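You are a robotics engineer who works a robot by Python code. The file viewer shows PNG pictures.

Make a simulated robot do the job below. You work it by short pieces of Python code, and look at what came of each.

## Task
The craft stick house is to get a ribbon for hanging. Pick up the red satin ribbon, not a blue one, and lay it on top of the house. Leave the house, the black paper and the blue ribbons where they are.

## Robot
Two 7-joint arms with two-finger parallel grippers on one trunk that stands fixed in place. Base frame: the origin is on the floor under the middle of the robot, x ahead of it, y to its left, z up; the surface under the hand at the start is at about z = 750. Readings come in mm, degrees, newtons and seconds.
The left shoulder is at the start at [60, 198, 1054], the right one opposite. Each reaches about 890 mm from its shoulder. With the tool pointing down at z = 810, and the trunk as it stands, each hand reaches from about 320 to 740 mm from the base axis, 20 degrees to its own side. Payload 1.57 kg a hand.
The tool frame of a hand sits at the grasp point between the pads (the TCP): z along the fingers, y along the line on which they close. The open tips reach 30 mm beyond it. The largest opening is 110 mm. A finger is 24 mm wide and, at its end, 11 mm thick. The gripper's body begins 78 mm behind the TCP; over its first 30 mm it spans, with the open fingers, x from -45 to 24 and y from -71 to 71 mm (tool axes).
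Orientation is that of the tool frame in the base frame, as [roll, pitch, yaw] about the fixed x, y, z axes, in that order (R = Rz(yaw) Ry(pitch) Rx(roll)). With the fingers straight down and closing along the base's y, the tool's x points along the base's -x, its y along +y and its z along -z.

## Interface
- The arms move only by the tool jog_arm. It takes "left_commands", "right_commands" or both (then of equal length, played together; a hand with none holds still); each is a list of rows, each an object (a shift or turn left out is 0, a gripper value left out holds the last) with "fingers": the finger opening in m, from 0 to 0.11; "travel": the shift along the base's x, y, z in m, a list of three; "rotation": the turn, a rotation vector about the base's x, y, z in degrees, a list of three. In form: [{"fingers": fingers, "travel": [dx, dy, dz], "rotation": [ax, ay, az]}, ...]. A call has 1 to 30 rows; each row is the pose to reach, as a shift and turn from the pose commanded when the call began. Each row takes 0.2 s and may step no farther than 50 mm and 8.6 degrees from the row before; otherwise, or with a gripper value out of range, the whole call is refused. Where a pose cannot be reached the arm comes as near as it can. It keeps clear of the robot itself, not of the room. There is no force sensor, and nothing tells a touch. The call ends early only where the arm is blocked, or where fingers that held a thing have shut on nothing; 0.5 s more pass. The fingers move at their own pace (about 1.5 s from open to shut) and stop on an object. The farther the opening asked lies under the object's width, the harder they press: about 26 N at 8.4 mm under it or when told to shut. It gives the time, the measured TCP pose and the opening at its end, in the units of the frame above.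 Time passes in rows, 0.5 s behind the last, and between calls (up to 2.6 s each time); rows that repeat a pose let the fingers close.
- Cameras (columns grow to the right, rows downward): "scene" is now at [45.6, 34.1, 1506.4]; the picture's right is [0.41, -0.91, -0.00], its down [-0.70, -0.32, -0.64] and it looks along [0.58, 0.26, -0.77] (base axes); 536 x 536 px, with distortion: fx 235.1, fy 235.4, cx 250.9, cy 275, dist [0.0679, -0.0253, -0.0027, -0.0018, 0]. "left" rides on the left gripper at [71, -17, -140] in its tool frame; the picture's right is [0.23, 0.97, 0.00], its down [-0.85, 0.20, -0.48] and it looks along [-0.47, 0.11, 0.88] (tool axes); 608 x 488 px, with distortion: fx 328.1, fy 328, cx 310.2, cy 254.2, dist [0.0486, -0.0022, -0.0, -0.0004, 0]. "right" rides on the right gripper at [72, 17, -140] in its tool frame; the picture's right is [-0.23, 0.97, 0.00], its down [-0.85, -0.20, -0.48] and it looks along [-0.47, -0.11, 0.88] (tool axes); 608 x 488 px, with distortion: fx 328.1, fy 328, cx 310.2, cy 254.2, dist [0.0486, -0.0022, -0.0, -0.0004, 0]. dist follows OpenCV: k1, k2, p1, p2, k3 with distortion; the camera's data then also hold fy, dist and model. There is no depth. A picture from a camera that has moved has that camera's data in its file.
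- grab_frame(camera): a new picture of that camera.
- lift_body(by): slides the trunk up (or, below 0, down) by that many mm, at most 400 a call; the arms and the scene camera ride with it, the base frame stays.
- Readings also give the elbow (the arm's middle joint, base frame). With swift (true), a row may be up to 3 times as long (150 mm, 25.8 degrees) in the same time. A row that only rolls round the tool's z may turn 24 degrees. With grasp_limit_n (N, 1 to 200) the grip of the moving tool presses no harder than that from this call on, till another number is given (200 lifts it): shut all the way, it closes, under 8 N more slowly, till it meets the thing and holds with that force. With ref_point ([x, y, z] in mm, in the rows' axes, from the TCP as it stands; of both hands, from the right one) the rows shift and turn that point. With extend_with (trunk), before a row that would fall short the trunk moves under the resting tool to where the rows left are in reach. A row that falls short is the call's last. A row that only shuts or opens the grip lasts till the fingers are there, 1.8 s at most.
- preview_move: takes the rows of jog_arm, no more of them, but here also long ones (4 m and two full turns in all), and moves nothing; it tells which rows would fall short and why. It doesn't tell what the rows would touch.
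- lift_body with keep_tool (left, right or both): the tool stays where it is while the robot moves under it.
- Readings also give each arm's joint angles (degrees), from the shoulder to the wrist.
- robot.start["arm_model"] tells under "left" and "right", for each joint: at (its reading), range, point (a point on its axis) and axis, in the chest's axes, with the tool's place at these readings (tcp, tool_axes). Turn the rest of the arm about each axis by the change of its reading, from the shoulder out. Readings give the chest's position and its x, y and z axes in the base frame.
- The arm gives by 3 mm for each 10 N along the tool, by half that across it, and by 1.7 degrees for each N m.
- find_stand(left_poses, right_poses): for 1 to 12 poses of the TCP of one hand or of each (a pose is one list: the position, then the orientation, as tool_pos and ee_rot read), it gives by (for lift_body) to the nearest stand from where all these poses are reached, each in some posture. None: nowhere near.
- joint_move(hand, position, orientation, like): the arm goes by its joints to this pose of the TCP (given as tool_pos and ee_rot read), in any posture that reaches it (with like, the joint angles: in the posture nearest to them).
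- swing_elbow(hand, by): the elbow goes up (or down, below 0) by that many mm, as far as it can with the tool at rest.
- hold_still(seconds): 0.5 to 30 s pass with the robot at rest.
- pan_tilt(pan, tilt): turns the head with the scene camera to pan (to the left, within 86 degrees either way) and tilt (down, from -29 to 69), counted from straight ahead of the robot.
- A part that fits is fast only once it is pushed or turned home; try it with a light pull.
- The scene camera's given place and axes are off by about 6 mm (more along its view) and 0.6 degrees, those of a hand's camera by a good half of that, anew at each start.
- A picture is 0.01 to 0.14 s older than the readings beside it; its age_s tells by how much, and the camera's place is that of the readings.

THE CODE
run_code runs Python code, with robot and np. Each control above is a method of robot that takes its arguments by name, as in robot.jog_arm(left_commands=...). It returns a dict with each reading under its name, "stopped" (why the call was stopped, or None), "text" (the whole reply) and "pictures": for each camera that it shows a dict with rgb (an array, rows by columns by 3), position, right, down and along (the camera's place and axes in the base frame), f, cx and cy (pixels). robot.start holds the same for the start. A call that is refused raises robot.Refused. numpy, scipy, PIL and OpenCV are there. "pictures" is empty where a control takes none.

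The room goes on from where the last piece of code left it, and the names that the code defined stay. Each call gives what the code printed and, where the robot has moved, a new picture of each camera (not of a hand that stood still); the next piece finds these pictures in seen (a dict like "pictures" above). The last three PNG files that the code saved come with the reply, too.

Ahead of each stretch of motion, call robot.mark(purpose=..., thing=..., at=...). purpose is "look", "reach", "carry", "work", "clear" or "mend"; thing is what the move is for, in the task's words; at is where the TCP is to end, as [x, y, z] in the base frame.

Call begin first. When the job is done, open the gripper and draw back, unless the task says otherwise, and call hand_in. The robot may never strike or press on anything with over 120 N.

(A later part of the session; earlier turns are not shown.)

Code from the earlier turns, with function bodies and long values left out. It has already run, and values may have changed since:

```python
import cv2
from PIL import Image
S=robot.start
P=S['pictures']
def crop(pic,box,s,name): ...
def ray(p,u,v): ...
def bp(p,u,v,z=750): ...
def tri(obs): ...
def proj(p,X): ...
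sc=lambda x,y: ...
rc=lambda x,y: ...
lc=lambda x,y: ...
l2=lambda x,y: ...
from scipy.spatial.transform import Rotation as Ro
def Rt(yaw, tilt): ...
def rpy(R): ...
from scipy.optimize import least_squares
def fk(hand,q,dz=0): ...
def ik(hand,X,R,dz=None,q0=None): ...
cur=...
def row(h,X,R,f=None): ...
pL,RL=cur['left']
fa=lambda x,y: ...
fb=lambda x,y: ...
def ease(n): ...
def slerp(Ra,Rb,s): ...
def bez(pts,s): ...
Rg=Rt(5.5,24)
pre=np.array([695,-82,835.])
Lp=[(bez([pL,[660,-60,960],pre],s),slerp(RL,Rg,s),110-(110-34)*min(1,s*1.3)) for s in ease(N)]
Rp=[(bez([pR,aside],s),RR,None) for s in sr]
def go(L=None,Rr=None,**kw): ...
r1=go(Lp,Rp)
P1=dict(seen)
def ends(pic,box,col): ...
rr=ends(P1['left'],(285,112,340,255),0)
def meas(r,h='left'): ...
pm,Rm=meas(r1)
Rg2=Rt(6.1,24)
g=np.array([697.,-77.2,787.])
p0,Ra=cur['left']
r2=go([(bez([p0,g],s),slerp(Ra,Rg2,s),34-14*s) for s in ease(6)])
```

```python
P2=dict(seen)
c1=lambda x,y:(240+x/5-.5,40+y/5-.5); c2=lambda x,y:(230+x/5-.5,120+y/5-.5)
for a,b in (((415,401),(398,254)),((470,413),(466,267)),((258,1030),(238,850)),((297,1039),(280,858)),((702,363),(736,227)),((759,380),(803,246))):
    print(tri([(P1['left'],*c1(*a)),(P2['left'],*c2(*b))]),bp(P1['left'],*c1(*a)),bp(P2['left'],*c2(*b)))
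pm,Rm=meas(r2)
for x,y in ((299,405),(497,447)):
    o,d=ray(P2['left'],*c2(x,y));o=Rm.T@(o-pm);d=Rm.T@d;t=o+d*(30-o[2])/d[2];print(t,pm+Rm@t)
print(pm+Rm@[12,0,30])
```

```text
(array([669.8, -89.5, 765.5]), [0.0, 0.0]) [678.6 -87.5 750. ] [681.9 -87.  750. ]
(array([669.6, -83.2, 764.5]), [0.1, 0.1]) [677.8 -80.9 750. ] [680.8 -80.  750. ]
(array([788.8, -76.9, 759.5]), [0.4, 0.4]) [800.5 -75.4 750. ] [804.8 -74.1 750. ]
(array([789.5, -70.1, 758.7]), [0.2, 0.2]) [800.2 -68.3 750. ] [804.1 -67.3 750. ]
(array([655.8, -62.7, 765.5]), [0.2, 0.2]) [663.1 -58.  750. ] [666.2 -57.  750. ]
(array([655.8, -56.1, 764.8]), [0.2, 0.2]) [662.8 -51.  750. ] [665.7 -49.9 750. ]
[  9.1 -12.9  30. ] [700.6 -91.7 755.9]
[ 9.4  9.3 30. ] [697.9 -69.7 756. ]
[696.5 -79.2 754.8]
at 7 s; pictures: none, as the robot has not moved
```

```python
np.set_printoptions(precision=2,suppress=True)
def camR(p): return np.array([p['right'],p['down'],p['along']]).T
hist=[(S,P['left'],(pL,RL)),(r1,P1['left'],(pre,Rg)),(r2,P2['left'],(g,Rg2))]
for r,p,(pc,Rc) in hist:
    pm,Rm=meas(r)
    pf,Rf,_=fk('left',r['left_joint angles'])
    C0=np.array(S['chest axes']).T;C=np.array(r['chest axes']).T
    pf=C@C0.T@(pf-S['chest position'])+r['chest position'];Rf=C@C0.T@Rf
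    print('fk',pf,np.array(rpy(Rf)),'meas',pm,'cmd',pc)
    for n,(a,b) in (('meas',(pm,Rm)),('cmd',(pc,Rc)),('fk',(pf,Rf))):
        print('  ',n,b.T@(p['position']-a),Ro.from_matrix(b.T@camR(p)).as_euler('xyz',degrees=True))
print(r2['pictures'].keys())
if 'left' in r2['pictures']: print(r2['pictures']['left']['position'],P2['left']['position'])
```

```text
fk [ 453.21  255.58 1038.52] [-179.98    0.09 -179.97] meas [ 454.9  255.  1037.6] cmd [ 454.9  255.  1037.6]
   meas [  71.29  -17.   -138.85] [-28.71  -0.05  76.85]
   cmd [  71.29  -17.   -138.85] [-28.71  -0.05  76.85]
   fk [  68.91  -17.61 -138.28] [-28.43   0.04  76.88]
fk [694.38 -83.49 836.79] [ 179.63   24.06 -174.88] meas [696.9 -83.7 834.8] cmd [695. -82. 835.]
   meas [  73.1   -15.17 -140.79] [-28.63  -0.02  76.98]
   cmd [  71.46  -17.17 -139.96] [-28.59   0.23  77.35]
   fk [  71.24  -15.66 -138.16] [-28.48   0.04  77.  ]
fk [693.48 -80.05 788.26] [ 179.81   24.42 -173.82] meas [695.1 -79.5 787.1] cmd [697.  -77.2 787. ]
   meas [  70.01  -15.09 -140.77] [-28.57  -0.09  76.95]
   cmd [  72.84  -18.33 -141.13] [-29.05   0.19  76.76]
   fk [  68.87  -15.25 -139.01] [-28.59   0.07  76.84]
dict_keys([])
at 7 s; pictures: none, as the robot has not moved
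```

```python
g2=g+[0.3,-1.0,-6.5]
r3=go([(bez([g,g2],s),Rg2,None) for s in ease(3)])
P3=robot.grab_frame(camera='left')['pictures']
def relmove(pa,pb,mask=None,z=750):
    A=cv2.cvtColor(pa['rgb'],cv2.COLOR_RGB2GRAY);B=cv2.cvtColor(pb['rgb'],cv2.COLOR_RGB2GRAY)
    pts=np.array(mask,np.float32)[:,None]
    q,st,_=cv2.calcOpticalFlowPyrLK(A,B,pts,None,winSize=(17,17),maxLevel=2)
    W=np.array([bp(pa,*p[0],z=z) for p in pts])
    def f(v):
        R=Ro.from_rotvec(v[3:],degrees=True).as_matrix()
        c=dict(pa);c['position']=pa['position']+v[:3]
        for k in('right','down','along'):c[k]=R@pa[k]
        return np.r_[(proj(c,W)-q[:,0]).ravel(),v[3:]*0.3]
    s=least_squares(f,np.zeros(6),loss='soft_l1',f_scale=.3)
    return s.x,(q-pts)[:,0],s.fun
ft=[(315,172),(325,113),(384,166),(477,311),(50,153),(153,154),(205,70)][:6]
v,fl,res=relmove(P2['left'],P3['left'],ft);print(v,fl,res)
tip=np.array([699.2,-80.7,756]);print('tip moved',v[:3]+Ro.from_rotvec(v[3:],degrees=True).apply(tip-P2['left']['position'])-(tip-P2['left']['position']))
print('fk moved',fk('left',r3['left_joint angles'])[0]-fk('left',r2['left_joint angles'])[0])
crop(P3['left'],(230,120,400,320),5,'a.png')
```

```text
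clock: 7.5
left_tool_pos: [696.7, -78.9, 782.1]
left_ee_rot: [179.8, 24.4, -173.7]
left_opening: 19.6
left_joint angles: [-27.8, 76.5, -5.2, 52.4, -37.6, 44.3, 54.8]
left_elbow: [334.8, 77.9, 1138.3]
right_tool_pos: [440.6, -311.5, 1021.4]
right_ee_rot: [-180.0, -0.1, -180.0]
right_opening: 109.8
right_joint angles: [-24.4, 2.9, -30.3, 105.5, -19.6, 71.0, 0.4]
right_elbow: [109.9, -300.0, 1343.4]
left joints allow a turn about the tool's z of: [230.0, -140.0]
trunk travel left (down, up): [-502.0, 88.0]
chest position: [1.9, -1.8, 1053.7]
chest axes: [[1.0, 0.0, -0.0019], [0.0, 1.0, 0.0011], [0.0019, -0.0011, 1.0]]
head pan, tilt: [24.4, 50.4] None
cmd [697.3 -78.2 780.5] [-180.    24.  -173.9]
[ 0.93  0.03 -4.6  -0.02  0.05  0.02] [[-0.22  4.36]
 [-0.14  4.41]
 [ 1.15  5.01]
 [ 2.18  5.17]
 [-6.19  4.38]
 [11.45 -3.48]] [ -0.04   0.4    0.1   -0.21   0.08  -0.15  -0.1   -0.02   0.28  -0.23
 -15.16   7.81  -0.01   0.01   0.01]
tip moved [ 0.82  0.02 -4.71]
fk moved [ 1.53  0.31 -4.49]
at 8 s; pictures: scene, left, a.png
```

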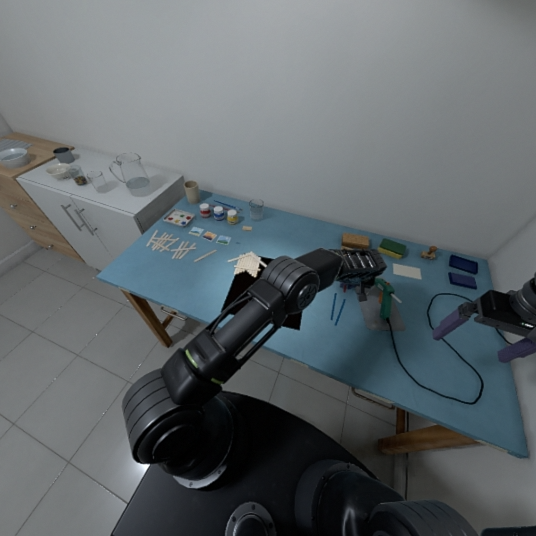

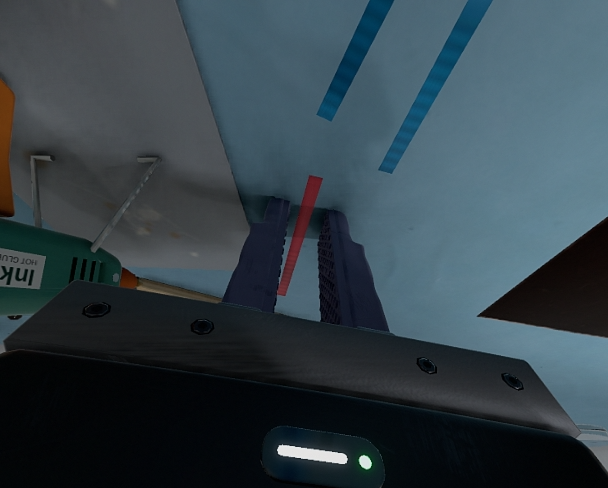

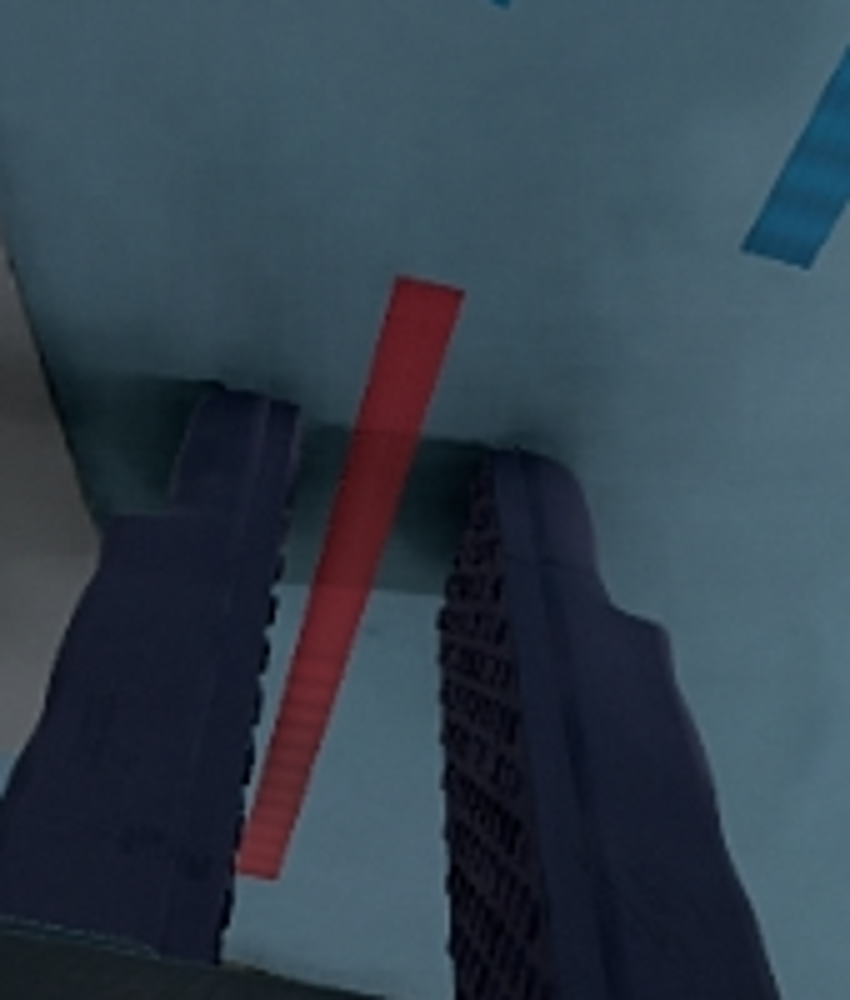

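```python
r4=go([(g2,Rg2,0)],grasp_limit_n=8)
P4=robot.grab_frame(camera='left')['pictures']
crop(P4['left'],(230,120,400,320),5,'a.png')
```

```text
clock: 9.1
left_tool_pos: [696.2, -78.5, 781.9]
left_ee_rot: [179.9, 24.1, -174.0]
left_opening: 1.6
left_joint angles: [-27.4, 76.7, -4.8, 51.9, -37.4, 44.7, 54.2]
left_elbow: [330.7, 78.7, 1136.6]
right_tool_pos: [440.5, -311.4, 1021.4]
right_ee_rot: [-180.0, -0.1, -180.0]
right_opening: 109.8
right_joint angles: [-24.4, 2.9, -30.3, 105.5, -19.6, 71.0, 0.4]
right_elbow: [109.9, -300.0, 1343.4]
left joints allow a turn about the tool's z of: [230.0, -140.0]
trunk travel left (down, up): [-502.0, 88.0]
chest position: [1.6, -1.7, 1053.7]
chest axes: [[1.0, 0.0, -0.0016], [0.0, 1.0, 0.0011], [0.0016, -0.0011, 1.0]]
head pan, tilt: [24.4, 50.4] None
cmd [697.3 -78.2 780.5] [-180.    24.  -173.9]
at 9 s; pictures: scene, left, a.png
```

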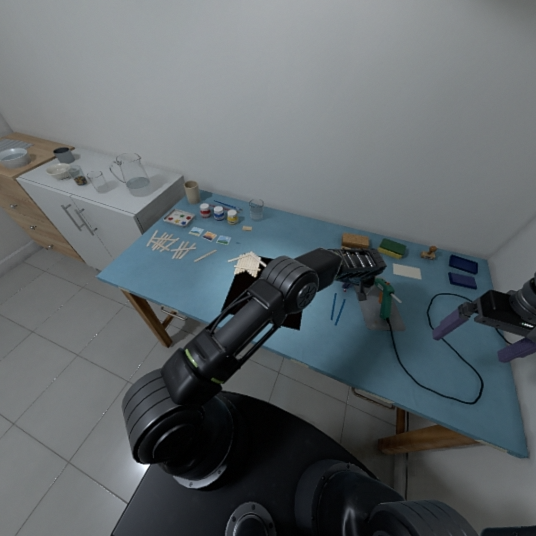

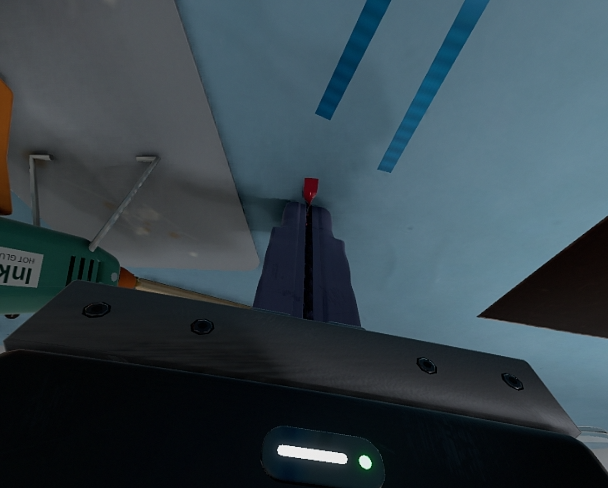

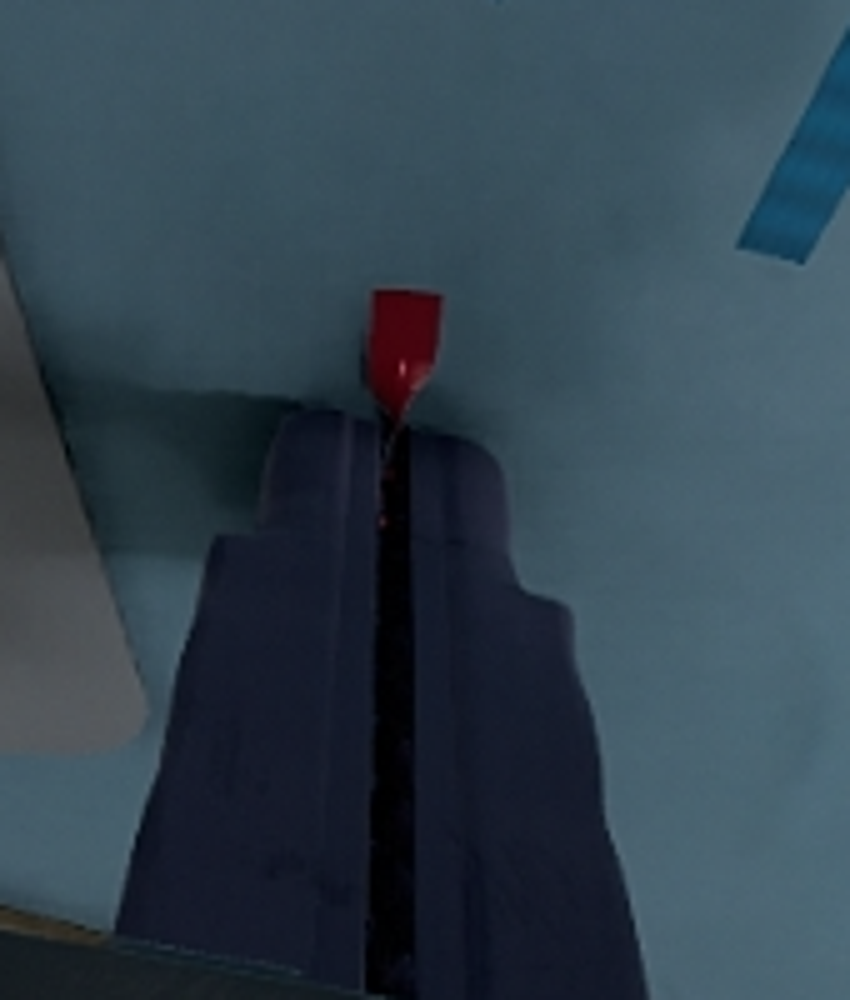

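```python
up=np.array([685,-20,910.])
path=[(bez([g2,g2+[3,0,70],[697,-70,905],up],s),Rg2,None) for s in ease(11)]
print(robot.preview_move(left_commands=[row('left',*a) for a in path])['text'])
robot.mark(purpose='carry',thing='red satin ribbon',at=[635,313,792])
r5=go(path)
P5={k:robot.grab_frame(camera=k)['pictures'][k] for k in ('left','scene','right')}
crop(P5['left'],(230,100,400,320),5,'a.png')
crop(P5['scene'],(290,200,400,310),8,'b.png')
```

```text
every row is in reach
clock: 11.7
left_tool_pos: [684.1, -20.5, 911.4]
left_ee_rot: [-180.0, 24.1, -174.0]
left_opening: 1.6
left_joint angles: [-25.9, 55.4, -1.8, 66.9, -37.9, 49.9, 49.9]
left_elbow: [308.1, 137.9, 1231.0]
right_tool_pos: [440.6, -311.3, 1021.4]
right_ee_rot: [-180.0, -0.1, -180.0]
right_opening: 109.8
right_joint angles: [-24.3, 2.9, -30.3, 105.5, -19.6, 71.0, 0.4]
right_elbow: [109.9, -300.0, 1343.4]
left joints allow a turn about the tool's z of: [230.0, -160.0]
trunk travel left (down, up): [-502.0, 88.0]
chest position: [1.8, -1.5, 1053.7]
chest axes: [[1.0, 0.0, -0.0018], [0.0, 1.0, 0.0008], [0.0018, -0.0008, 1.0]]
head pan, tilt: [24.4, 50.4] None
cmd [685. -20. 910.] [-180.    24.  -173.9]
at 14 s; pictures: scene, left, a.png, b.png
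```

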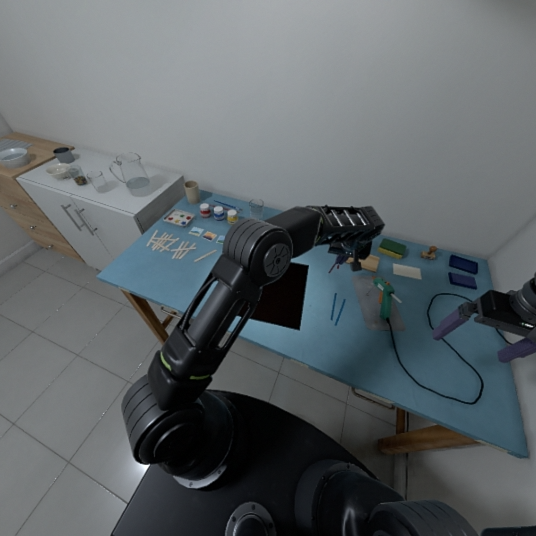

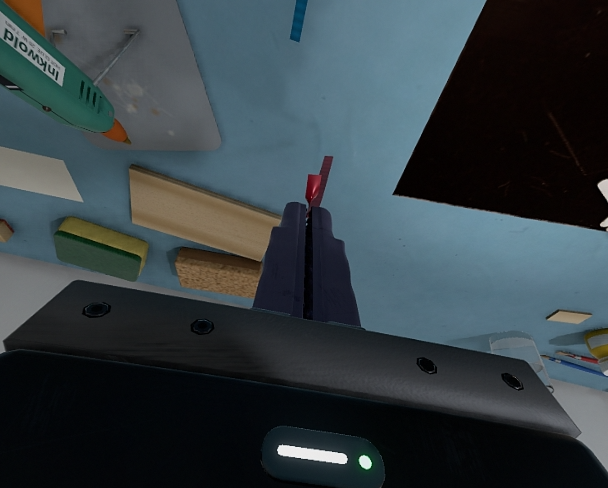

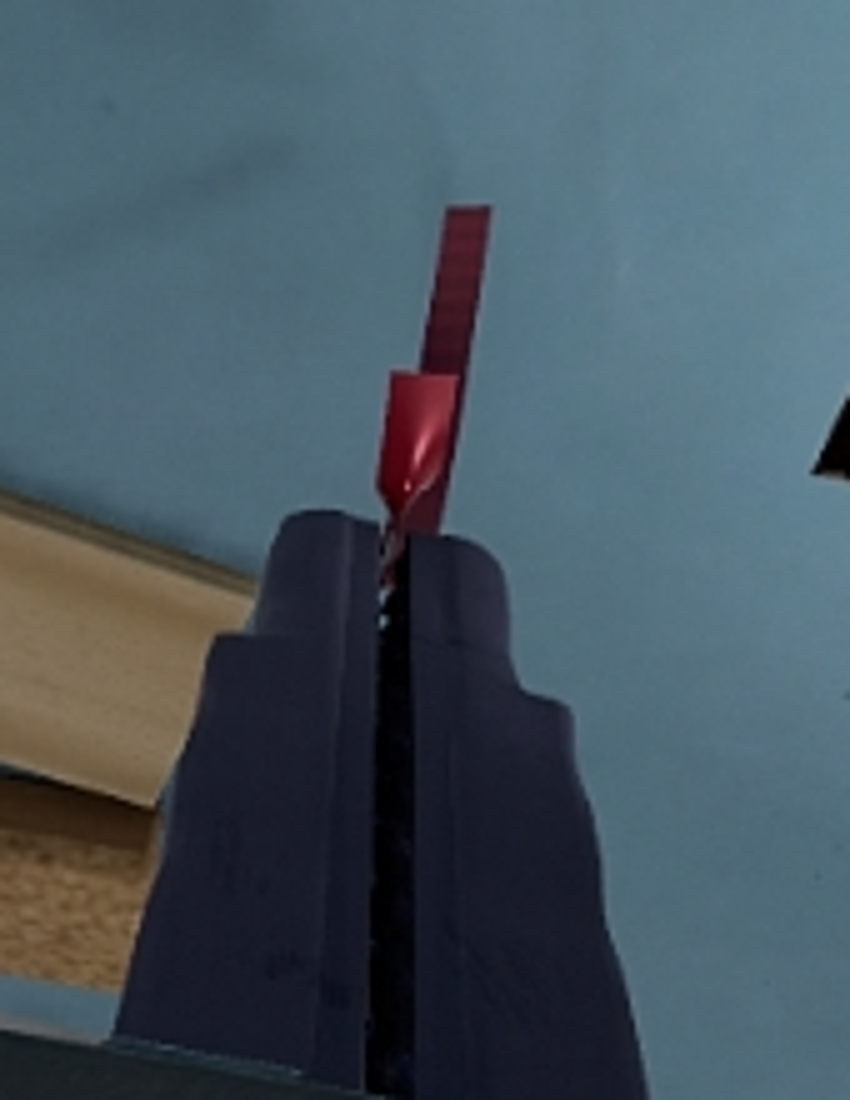

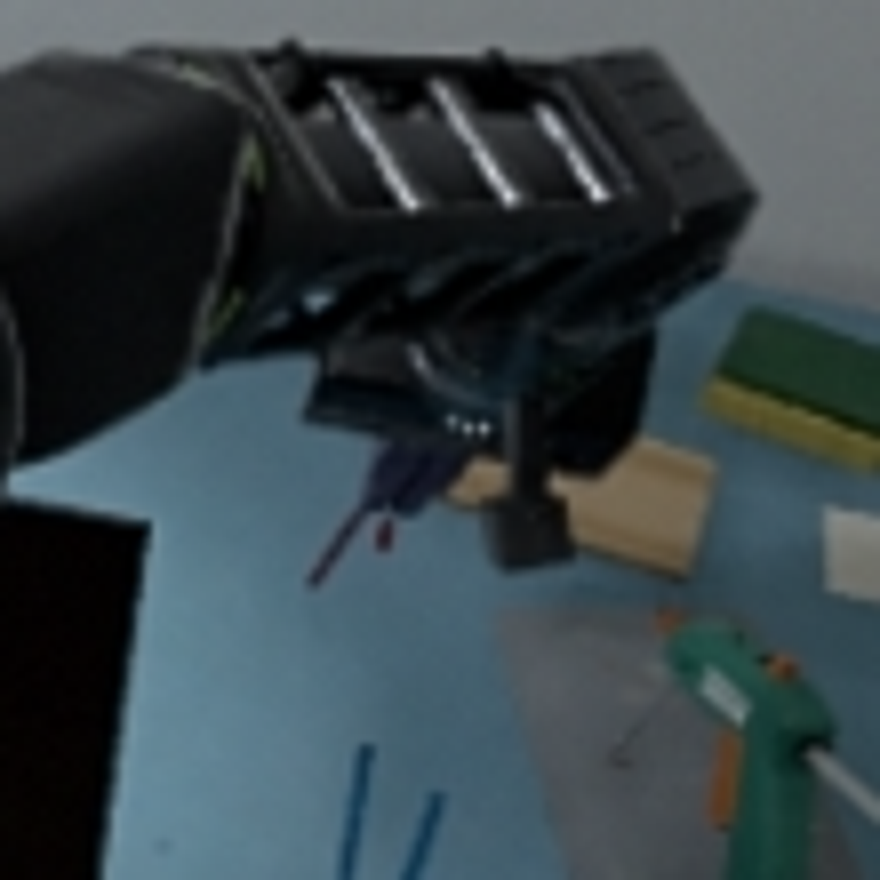

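```python
c5=lambda x,y:(230+x/5-.5,100+y/5-.5); s5=lambda x,y:(290+x/8-.5,200+y/8-.5)
corner=up+Rg2@[11,0,30];print('corner',corner)
for n,a,b,w in (('long',c5(469,207),s5(311,586),47/5),('short',c5(425,373),s5(383,550),69/5)):
    o,d=ray(P5['left'],*a);X=o+d*(328*6.9/w)/(d@P5['left']['along'])
    print(n,X,X-corner,tri([(P5['left'],*a),(P5['scene'],*b)]),proj(P5['scene'],X),b)
o,d=ray(P5['left'],*c5(469,207))
for t in (230,240,250,260,270): print(t,o+d*t-corner,np.linalg.norm(o+d*t-corner),proj(P5['scene'],o+d*t))
for n,a in [('apex',lc(475,610)),('notch',lc(488,275)),('bot1',lc(318,169)),('bot2',lc(660,167)),('top1',lc(323,543)),('top2',lc(628,541)),('crossmid',lc(485,313))]:
    print(n,bp(P['left'],*a,z=753))
```

```text
corner [687.14 -19.77 878.12]
long [699.91 -16.25 796.44] [ 12.77   3.53 -81.68] (array([715.21,  -5.53, 785.59]), [10.9, 10.9]) [[332.51 277.02]] (328.375, 272.75)
short [667.29 -26.96 877.66] [-19.85  -7.19  -0.46] (array([686.86, -21.05, 857.84]), [3.8, 3.8]) [[339.83 269.96]] (337.375, 268.25)
230 [ -0.38   0.22 -60.99] 60.98971664048725 [[334.12 276.31]]
240 [  4.94   1.56 -69.35] 69.54518892675996 [[333.46 276.6 ]]
250 [ 10.26   2.89 -77.72] 78.44310721682643 [[332.81 276.89]]
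260 [ 15.57   4.23 -86.08] 87.57915754791388 [[332.18 277.17]]
270 [ 20.89   5.57 -94.44] 96.88599797583815 [[331.56 277.44]]
apex [727.51 332.53 753.  ]
notch [623.12 310.14 753.  ]
bot1 [603.6  262.81 753.  ]
bot2 [584.23 343.31 753.  ]
top1 [714.46 287.14 753.  ]
top2 [695.08 366.94 753.  ]
crossmid [634.08 312.09 753.  ]
at 14 s; pictures: none, as the robot has not moved
```

```python
Rh=Rt(3,24); hov=np.array([711,331,888.])
path=[(bez([up,[690,200,920],hov],s),slerp(Rg2,Rh,s),None) for s in ease(15)]
pv=robot.preview_move(left_commands=[row('left',*a) for a in path]+[row('left',[625,330,788],Rh)])['text'];print(pv)
if 'every row' in pv:
    r6=go(path)
    P6={k:robot.grab_frame(camera=k)['pictures'][k] for k in ('left','scene')}
    crop(P6['left'],(170,20,470,260),4,'a.png')
    crop(P6['scene'],(200,200,310,310),8,'b.png')
```

```text
every row is in reach
clock: 18.6
left_tool_pos: [711.5, 329.7, 887.4]
left_ee_rot: [180.0, 23.8, -177.0]
left_opening: 1.6
left_joint angles: [12.6, 43.6, 4.0, 70.2, -27.2, 41.0, 4.9]
left_elbow: [293.3, 311.7, 1225.2]
right_tool_pos: [439.2, -311.6, 1020.5]
right_ee_rot: [-180.0, -0.1, -180.0]
right_opening: 109.8
right_joint angles: [-24.4, 2.9, -30.3, 105.5, -19.6, 71.0, 0.4]
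right_elbow: [109.9, -300.0, 1343.4]
left joints allow a turn about the tool's z of: [190.0, -210.0]
trunk travel left (down, up): [-502.0, 88.0]
chest position: [1.8, 0.5, 1054.1]
chest axes: [[1.0, 0.0, -0.0019], [0.0, 1.0, 0.0], [0.0019, 0.0, 1.0]]
head pan, tilt: [24.4, 50.4] None
cmd [711. 331. 888.] [ 180.   24. -177.]
at 20 s; pictures: scene, left, a.png, b.png
```

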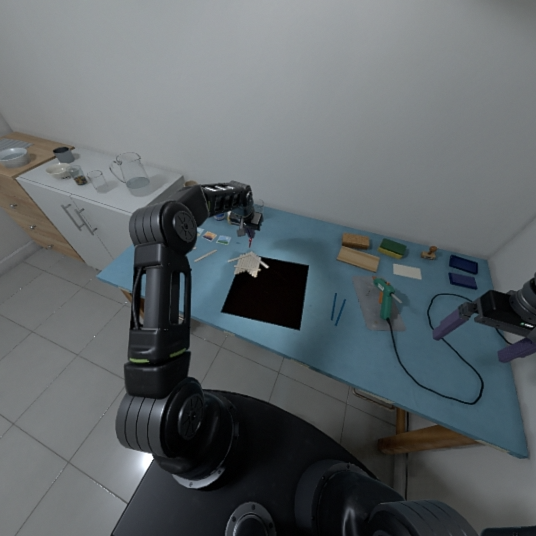

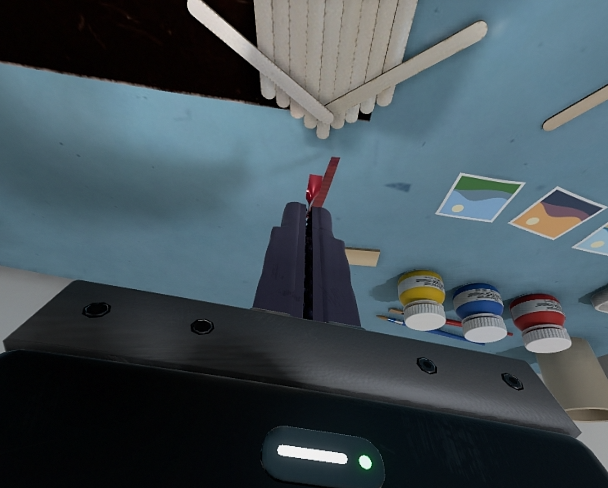

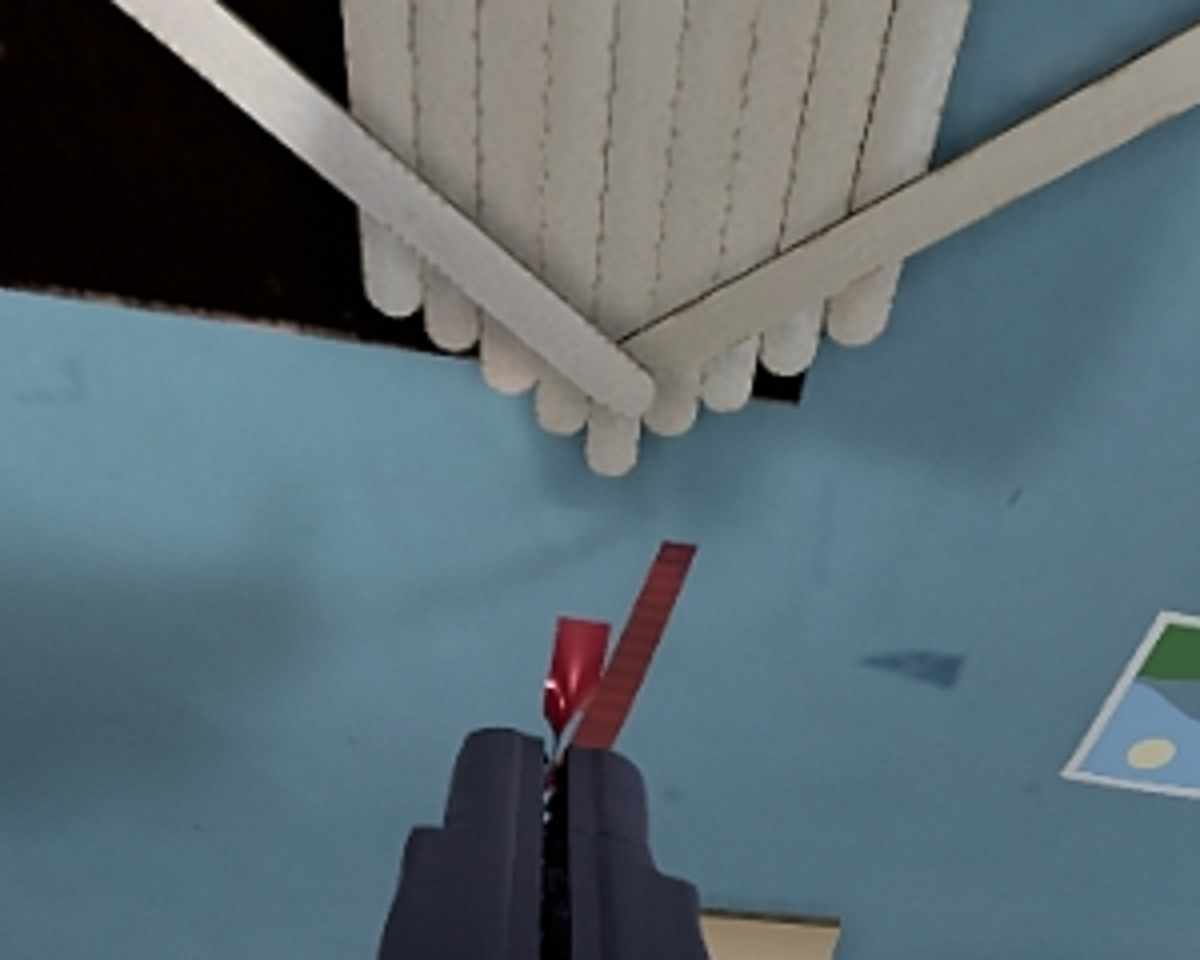

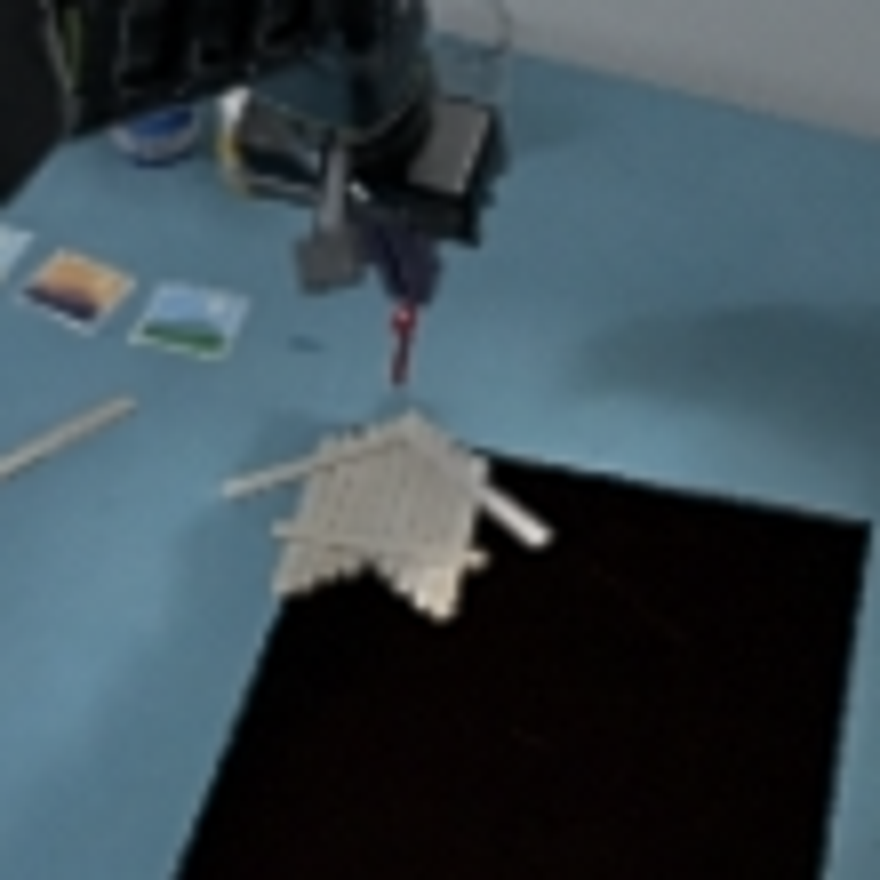

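```python
c6=lambda x,y:(170+x/4-.5,20+y/4-.5); s6=lambda x,y:(200+x/8-.5,200+y/8-.5)
for n,a,z in (('apex',c6(610,476),753),('roof tip',c6(632,395),756),('roof inner',c6(619,343),755),('axis',c6(650,0),753)):
    print(n,bp(P6['left'],*a,z=z))
print(bp(P6['scene'],*s6(414,408),z=753))
o,d=ray(P6['left'],*c6(680,543))
for t in (245,255,265,275): print(t,o+d*t,proj(P6['scene'],o+d*t))
print(s6(398,384),proj(P6['scene'],bp(P6['left'],*c6(610,476),z=753)),s6(414,408))
ims=[robot.grab_frame(camera='left')['pictures']['left']['rgb'][110:230,290:360] for i in range(4)]
Image.fromarray(cv2.resize(np.hstack(ims),None,fx=5,fy=5,interpolation=cv2.INTER_CUBIC)).save('a.png')
```

```text
apex [737.22 334.29 753.  ]
roof tip [718.15 333.02 756.  ]
roof inner [710.1  327.95 755.  ]
axis [660.64 317.39 753.  ]
[743.58 348.82 753.  ]
245 [724.94 345.99 786.14] [[250.08 247.99]]
255 [730.47 347.59 777.96] [[250.28 248.43]]
265 [736.   349.19 769.78] [[250.47 248.87]]
275 [741.53 350.79 761.6 ] [[250.66 249.29]]
(249.25, 247.5) [[253.6  252.35]] (251.25, 250.5)
at 22 s; pictures: a.png
```

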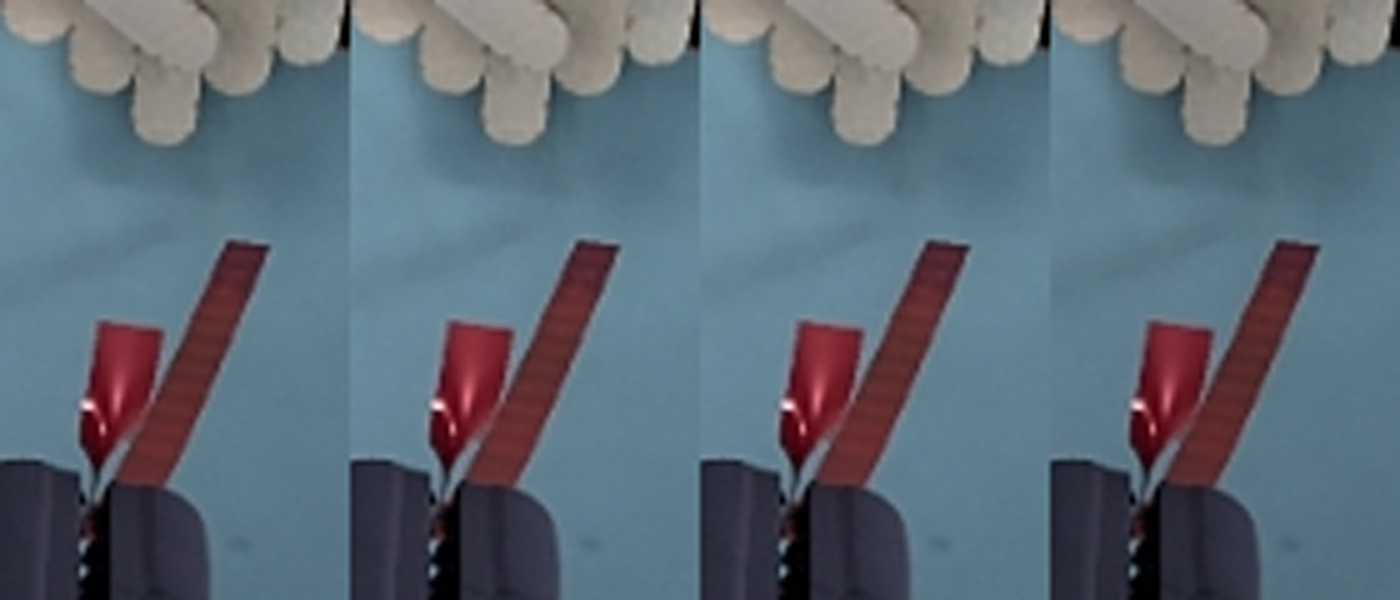

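```python
from scipy.interpolate import CubicSpline
def spl(pts):
    pts=np.array(pts,float);d=np.r_[0,np.cumsum(np.linalg.norm(np.diff(pts,axis=0),axis=1))]
    return CubicSpline(d/d[-1],pts,bc_type='natural')
f=spl([hov,[704,317,872],[689,313,859],[670,309,842],[660,306,832]])
Rh2=Rt(8,24)
r7=go([(f(s),slerp(Rh,Rh2,s*s),None) for s in ease(10)])
P7={k:robot.grab_frame(camera=k)['pictures'][k] for k in ('left','scene')}
crop(P7['left'],(170,40,470,280),4,'a.png')
crop(P7['scene'],(200,200,310,310),8,'b.png')
```

```text
clock: 24.4
left_tool_pos: [659.0, 303.8, 833.1]
left_ee_rot: [179.8, 24.2, -172.0]
left_opening: 1.6
left_joint angles: [5.4, 39.4, -5.8, 89.8, -32.7, 26.1, 21.2]
left_elbow: [281.7, 293.4, 1246.4]
right_tool_pos: [439.3, -311.7, 1020.4]
right_ee_rot: [-180.0, -0.1, -180.0]
right_opening: 109.8
right_joint angles: [-24.3, 2.9, -30.3, 105.5, -19.6, 70.9, 0.4]
right_elbow: [109.9, -300.0, 1343.4]
left joints allow a turn about the tool's z of: [210.0, -220.0]
trunk travel left (down, up): [-502.0, 88.0]
chest position: [1.7, 0.4, 1054.1]
chest axes: [[1.0, 0.0, -0.0018], [0.0, 1.0, 0.0001], [0.0018, -0.0001, 1.0]]
head pan, tilt: [24.4, 50.4] None
cmd [660. 306. 832.] [-180.   24. -172.]
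at 24 s; pictures: scene, left, a.png, b.png
```

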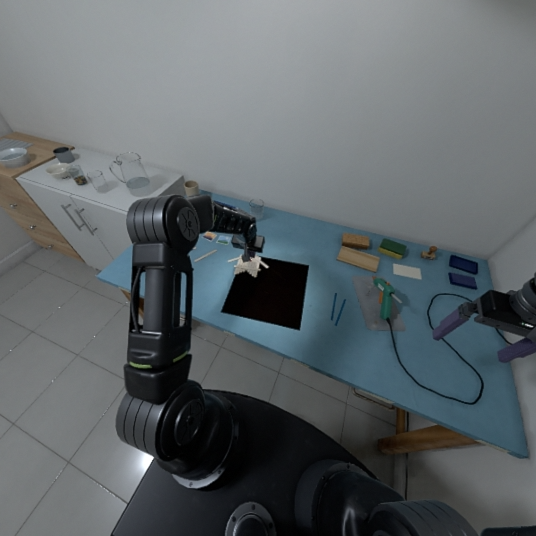

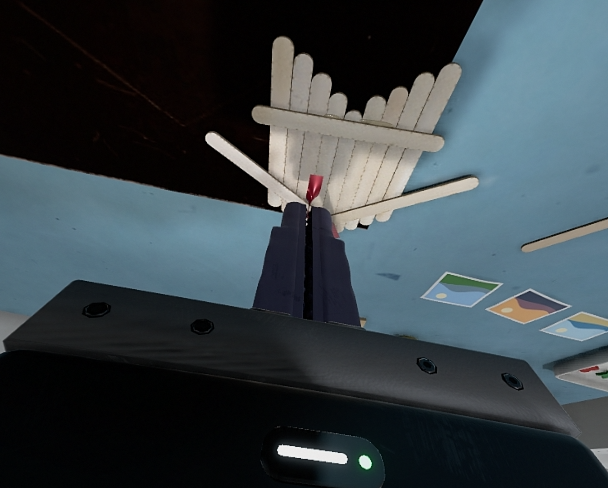

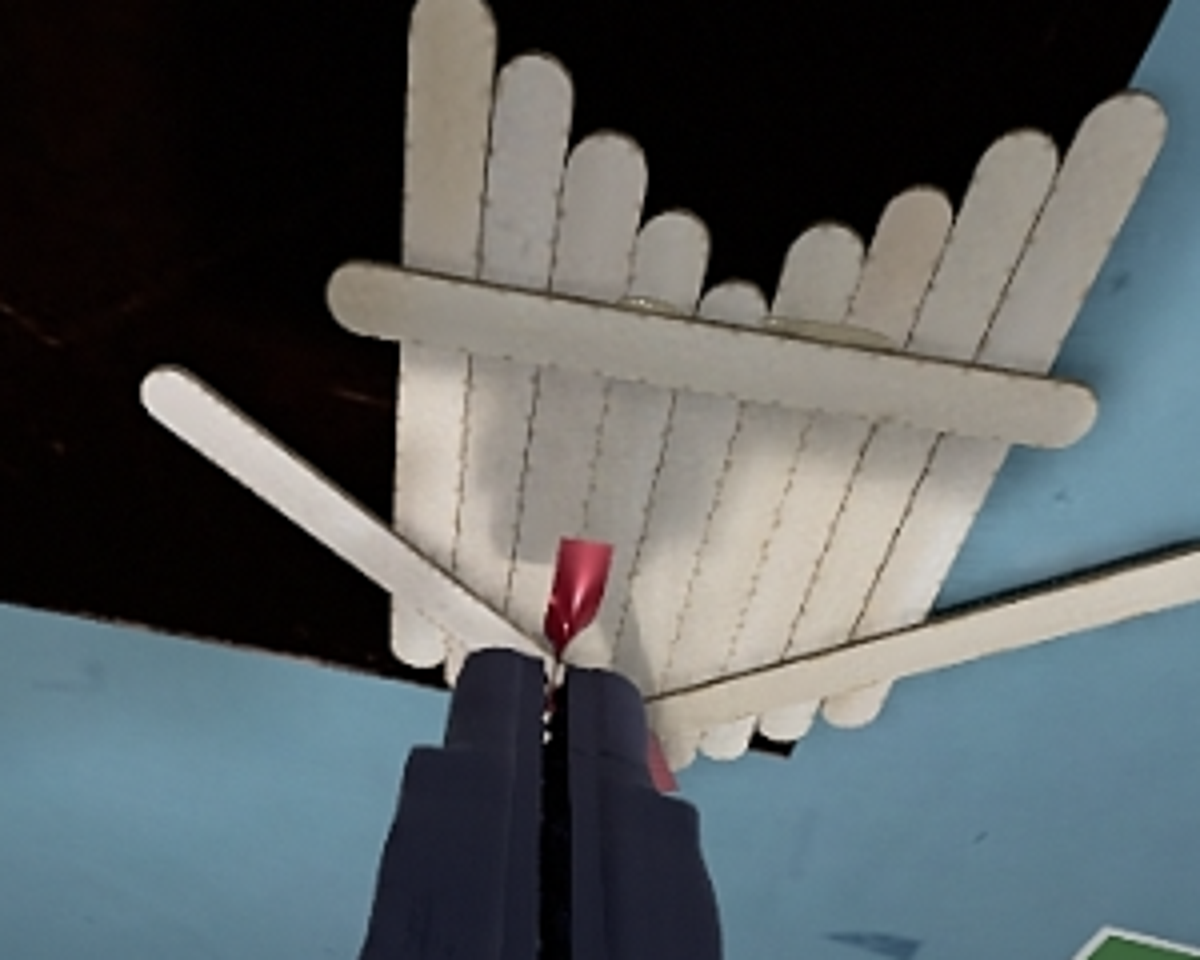

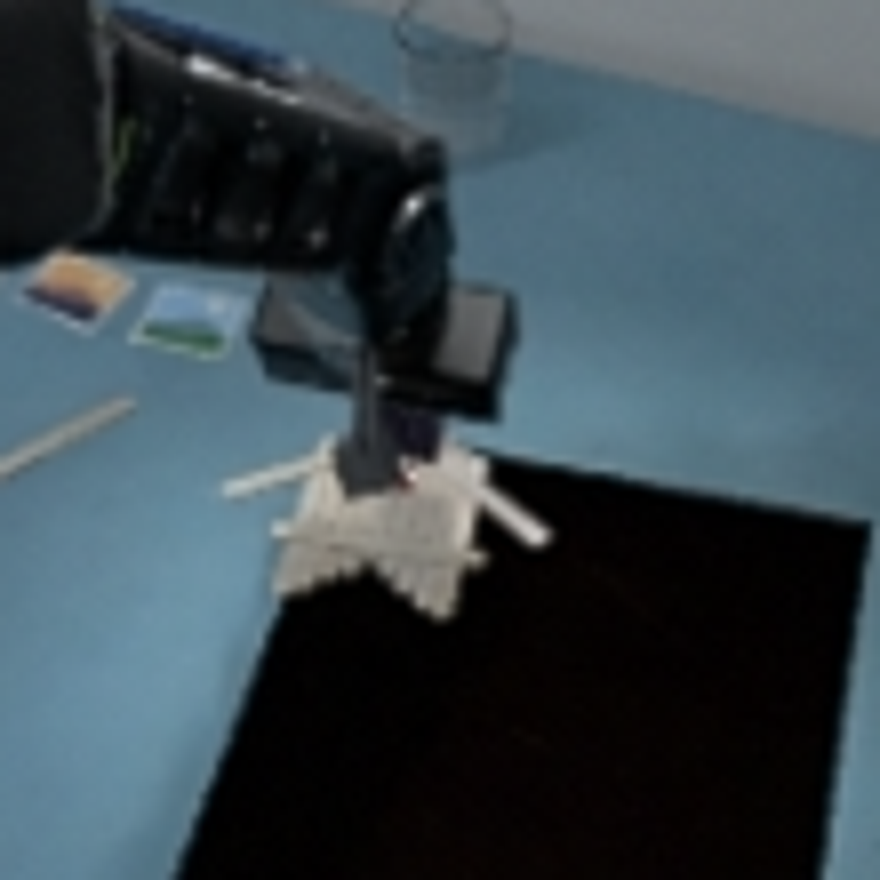

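```python
c7=lambda x,y:(170+x/4-.5,40+y/4-.5)
for n,a,z in (('end corner',(678,790),756),('notch',(735,282),753),('s-1',(676,210),753),('s-2',(610,132),753),('s-3',(535,55),753),('cross',(580,335),755)):
    print(n,bp(P7['left'],*c7(*a),z=z))
low=np.array([631,297,791.]);Rh3=Rt(12,24)
f=spl([cur['left'][0],[642,300.5,809],low])
r8=go([(f(s),slerp(Rh2,Rh3,s),None) for s in ease(7)])
P8={k:robot.grab_frame(camera=k)['pictures'][k] for k in ('left','scene')}
crop(P8['left'],(170,80,470,320),4,'a.png')
crop(P8['scene'],(200,200,310,310),8,'b.png')
```

```text
end corner [725.56 346.77 756.  ]
notch [627.24 311.3  753.  ]
s-1 [621.4  299.72 753.  ]
s-2 [615.71 287.94 753.  ]
s-3 [611.04 276.11 753.  ]
cross [641.87 293.87 755.  ]
clock: 26.3
left_tool_pos: [630.5, 297.6, 791.0]
left_ee_rot: [179.9, 24.1, -168.3]
left_opening: 1.6
left_joint angles: [0.7, 40.9, -12.5, 97.2, -38.4, 18.1, 33.4]
left_elbow: [290.1, 279.4, 1246.2]
right_tool_pos: [439.2, -311.7, 1020.5]
right_ee_rot: [-180.0, -0.1, -180.0]
right_opening: 109.8
right_joint angles: [-24.3, 2.9, -30.3, 105.5, -19.6, 71.0, 0.4]
right_elbow: [109.9, -300.0, 1343.4]
left joints allow a turn about the tool's z of: [230.0, -220.0]
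trunk travel left (down, up): [-502.0, 88.0]
chest position: [1.7, 0.5, 1054.0]
chest axes: [[1.0, 0.0, -0.0018], [0.0, 1.0, 0.0], [0.0018, 0.0, 1.0]]
head pan, tilt: [24.4, 50.4] None
cmd [631. 297. 791.] [ 180.   24. -168.]
at 26 s; pictures: scene, left, a.png, b.png
```

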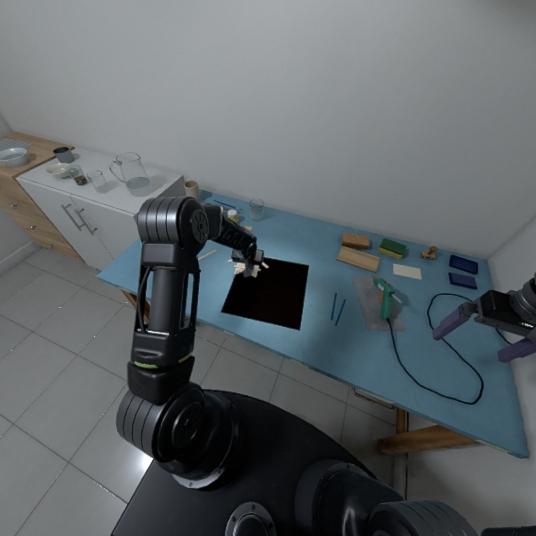

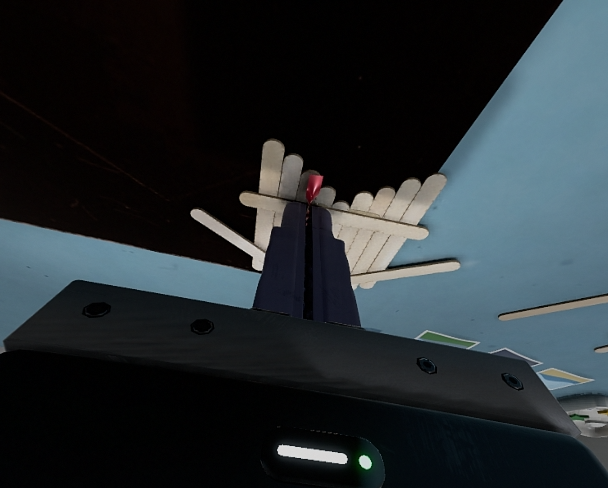

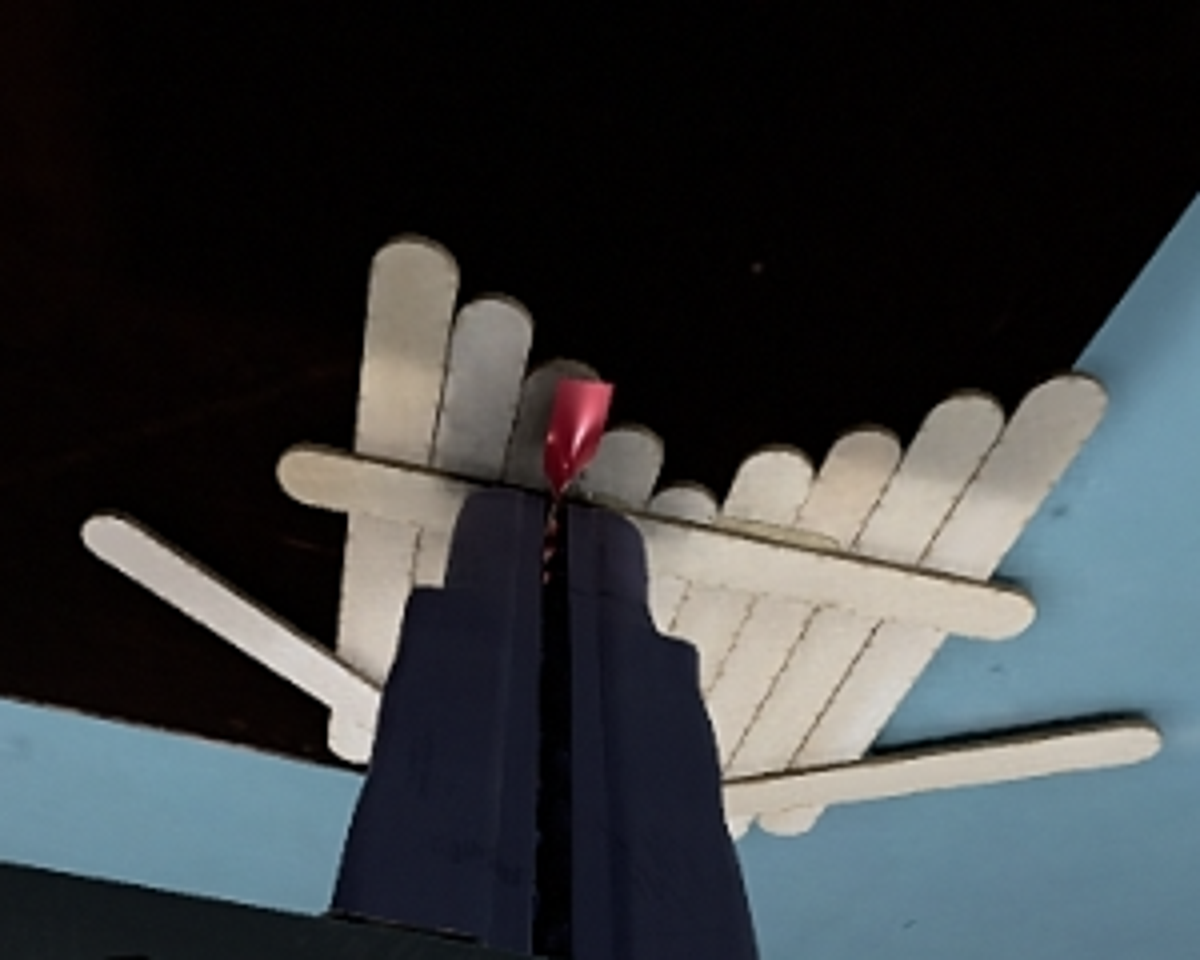

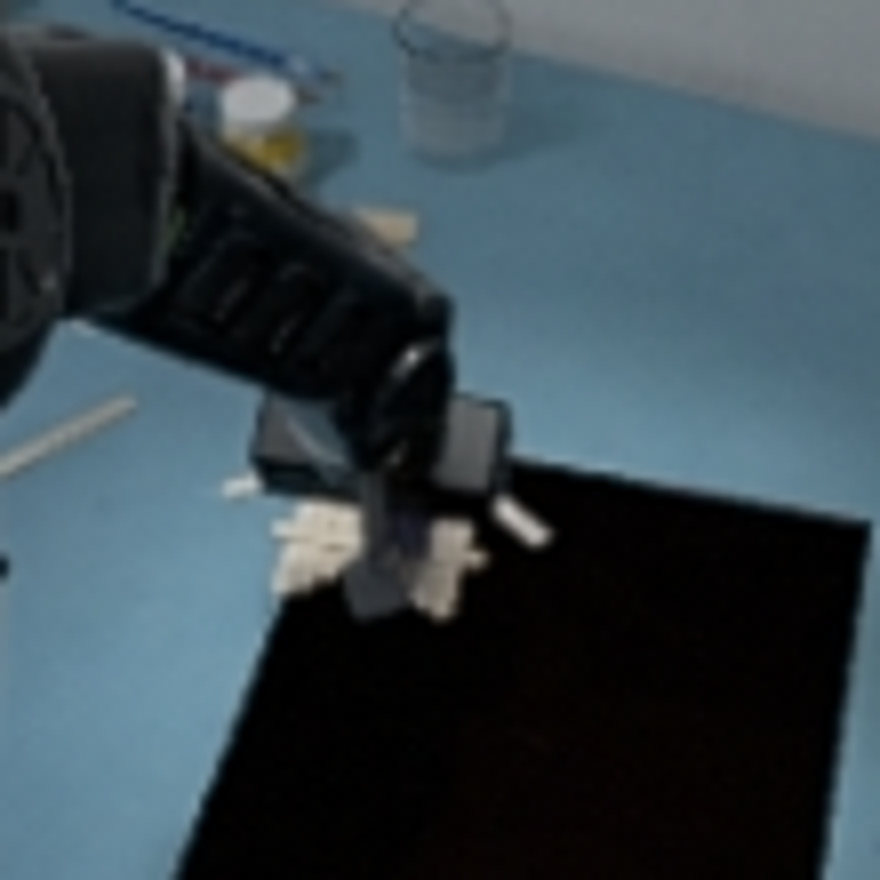

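```python
robot.mark(purpose='clear',thing='red satin ribbon',at=[600,295,930])
r9=go([(low,Rh3,36)])
P9=robot.grab_frame(camera='left')['pictures']
crop(P9['left'],(170,80,470,320),4,'a.png')
```

```text
clock: 27.3
left_tool_pos: [630.3, 295.0, 790.7]
left_ee_rot: [-180.0, 23.9, -167.8]
left_opening: 35.4
left_joint angles: [0.3, 40.9, -13.0, 97.3, -38.3, 18.2, 34.0]
left_elbow: [288.0, 278.3, 1248.1]
right_tool_pos: [439.2, -311.7, 1020.5]
right_ee_rot: [-180.0, -0.1, -180.0]
right_opening: 109.8
right_joint angles: [-24.3, 2.9, -30.3, 105.5, -19.6, 71.0, 0.4]
right_elbow: [109.9, -300.0, 1343.4]
left joints allow a turn about the tool's z of: [230.0, -220.0]
trunk travel left (down, up): [-502.0, 88.0]
chest position: [1.7, 0.4, 1054.0]
chest axes: [[1.0, 0.0, -0.0018], [0.0, 1.0, 0.0001], [0.0018, -0.0001, 1.0]]
head pan, tilt: [24.4, 50.4] None
cmd [631. 297. 791.] [ 180.   24. -168.]
at 27 s; pictures: scene, left, a.png
```

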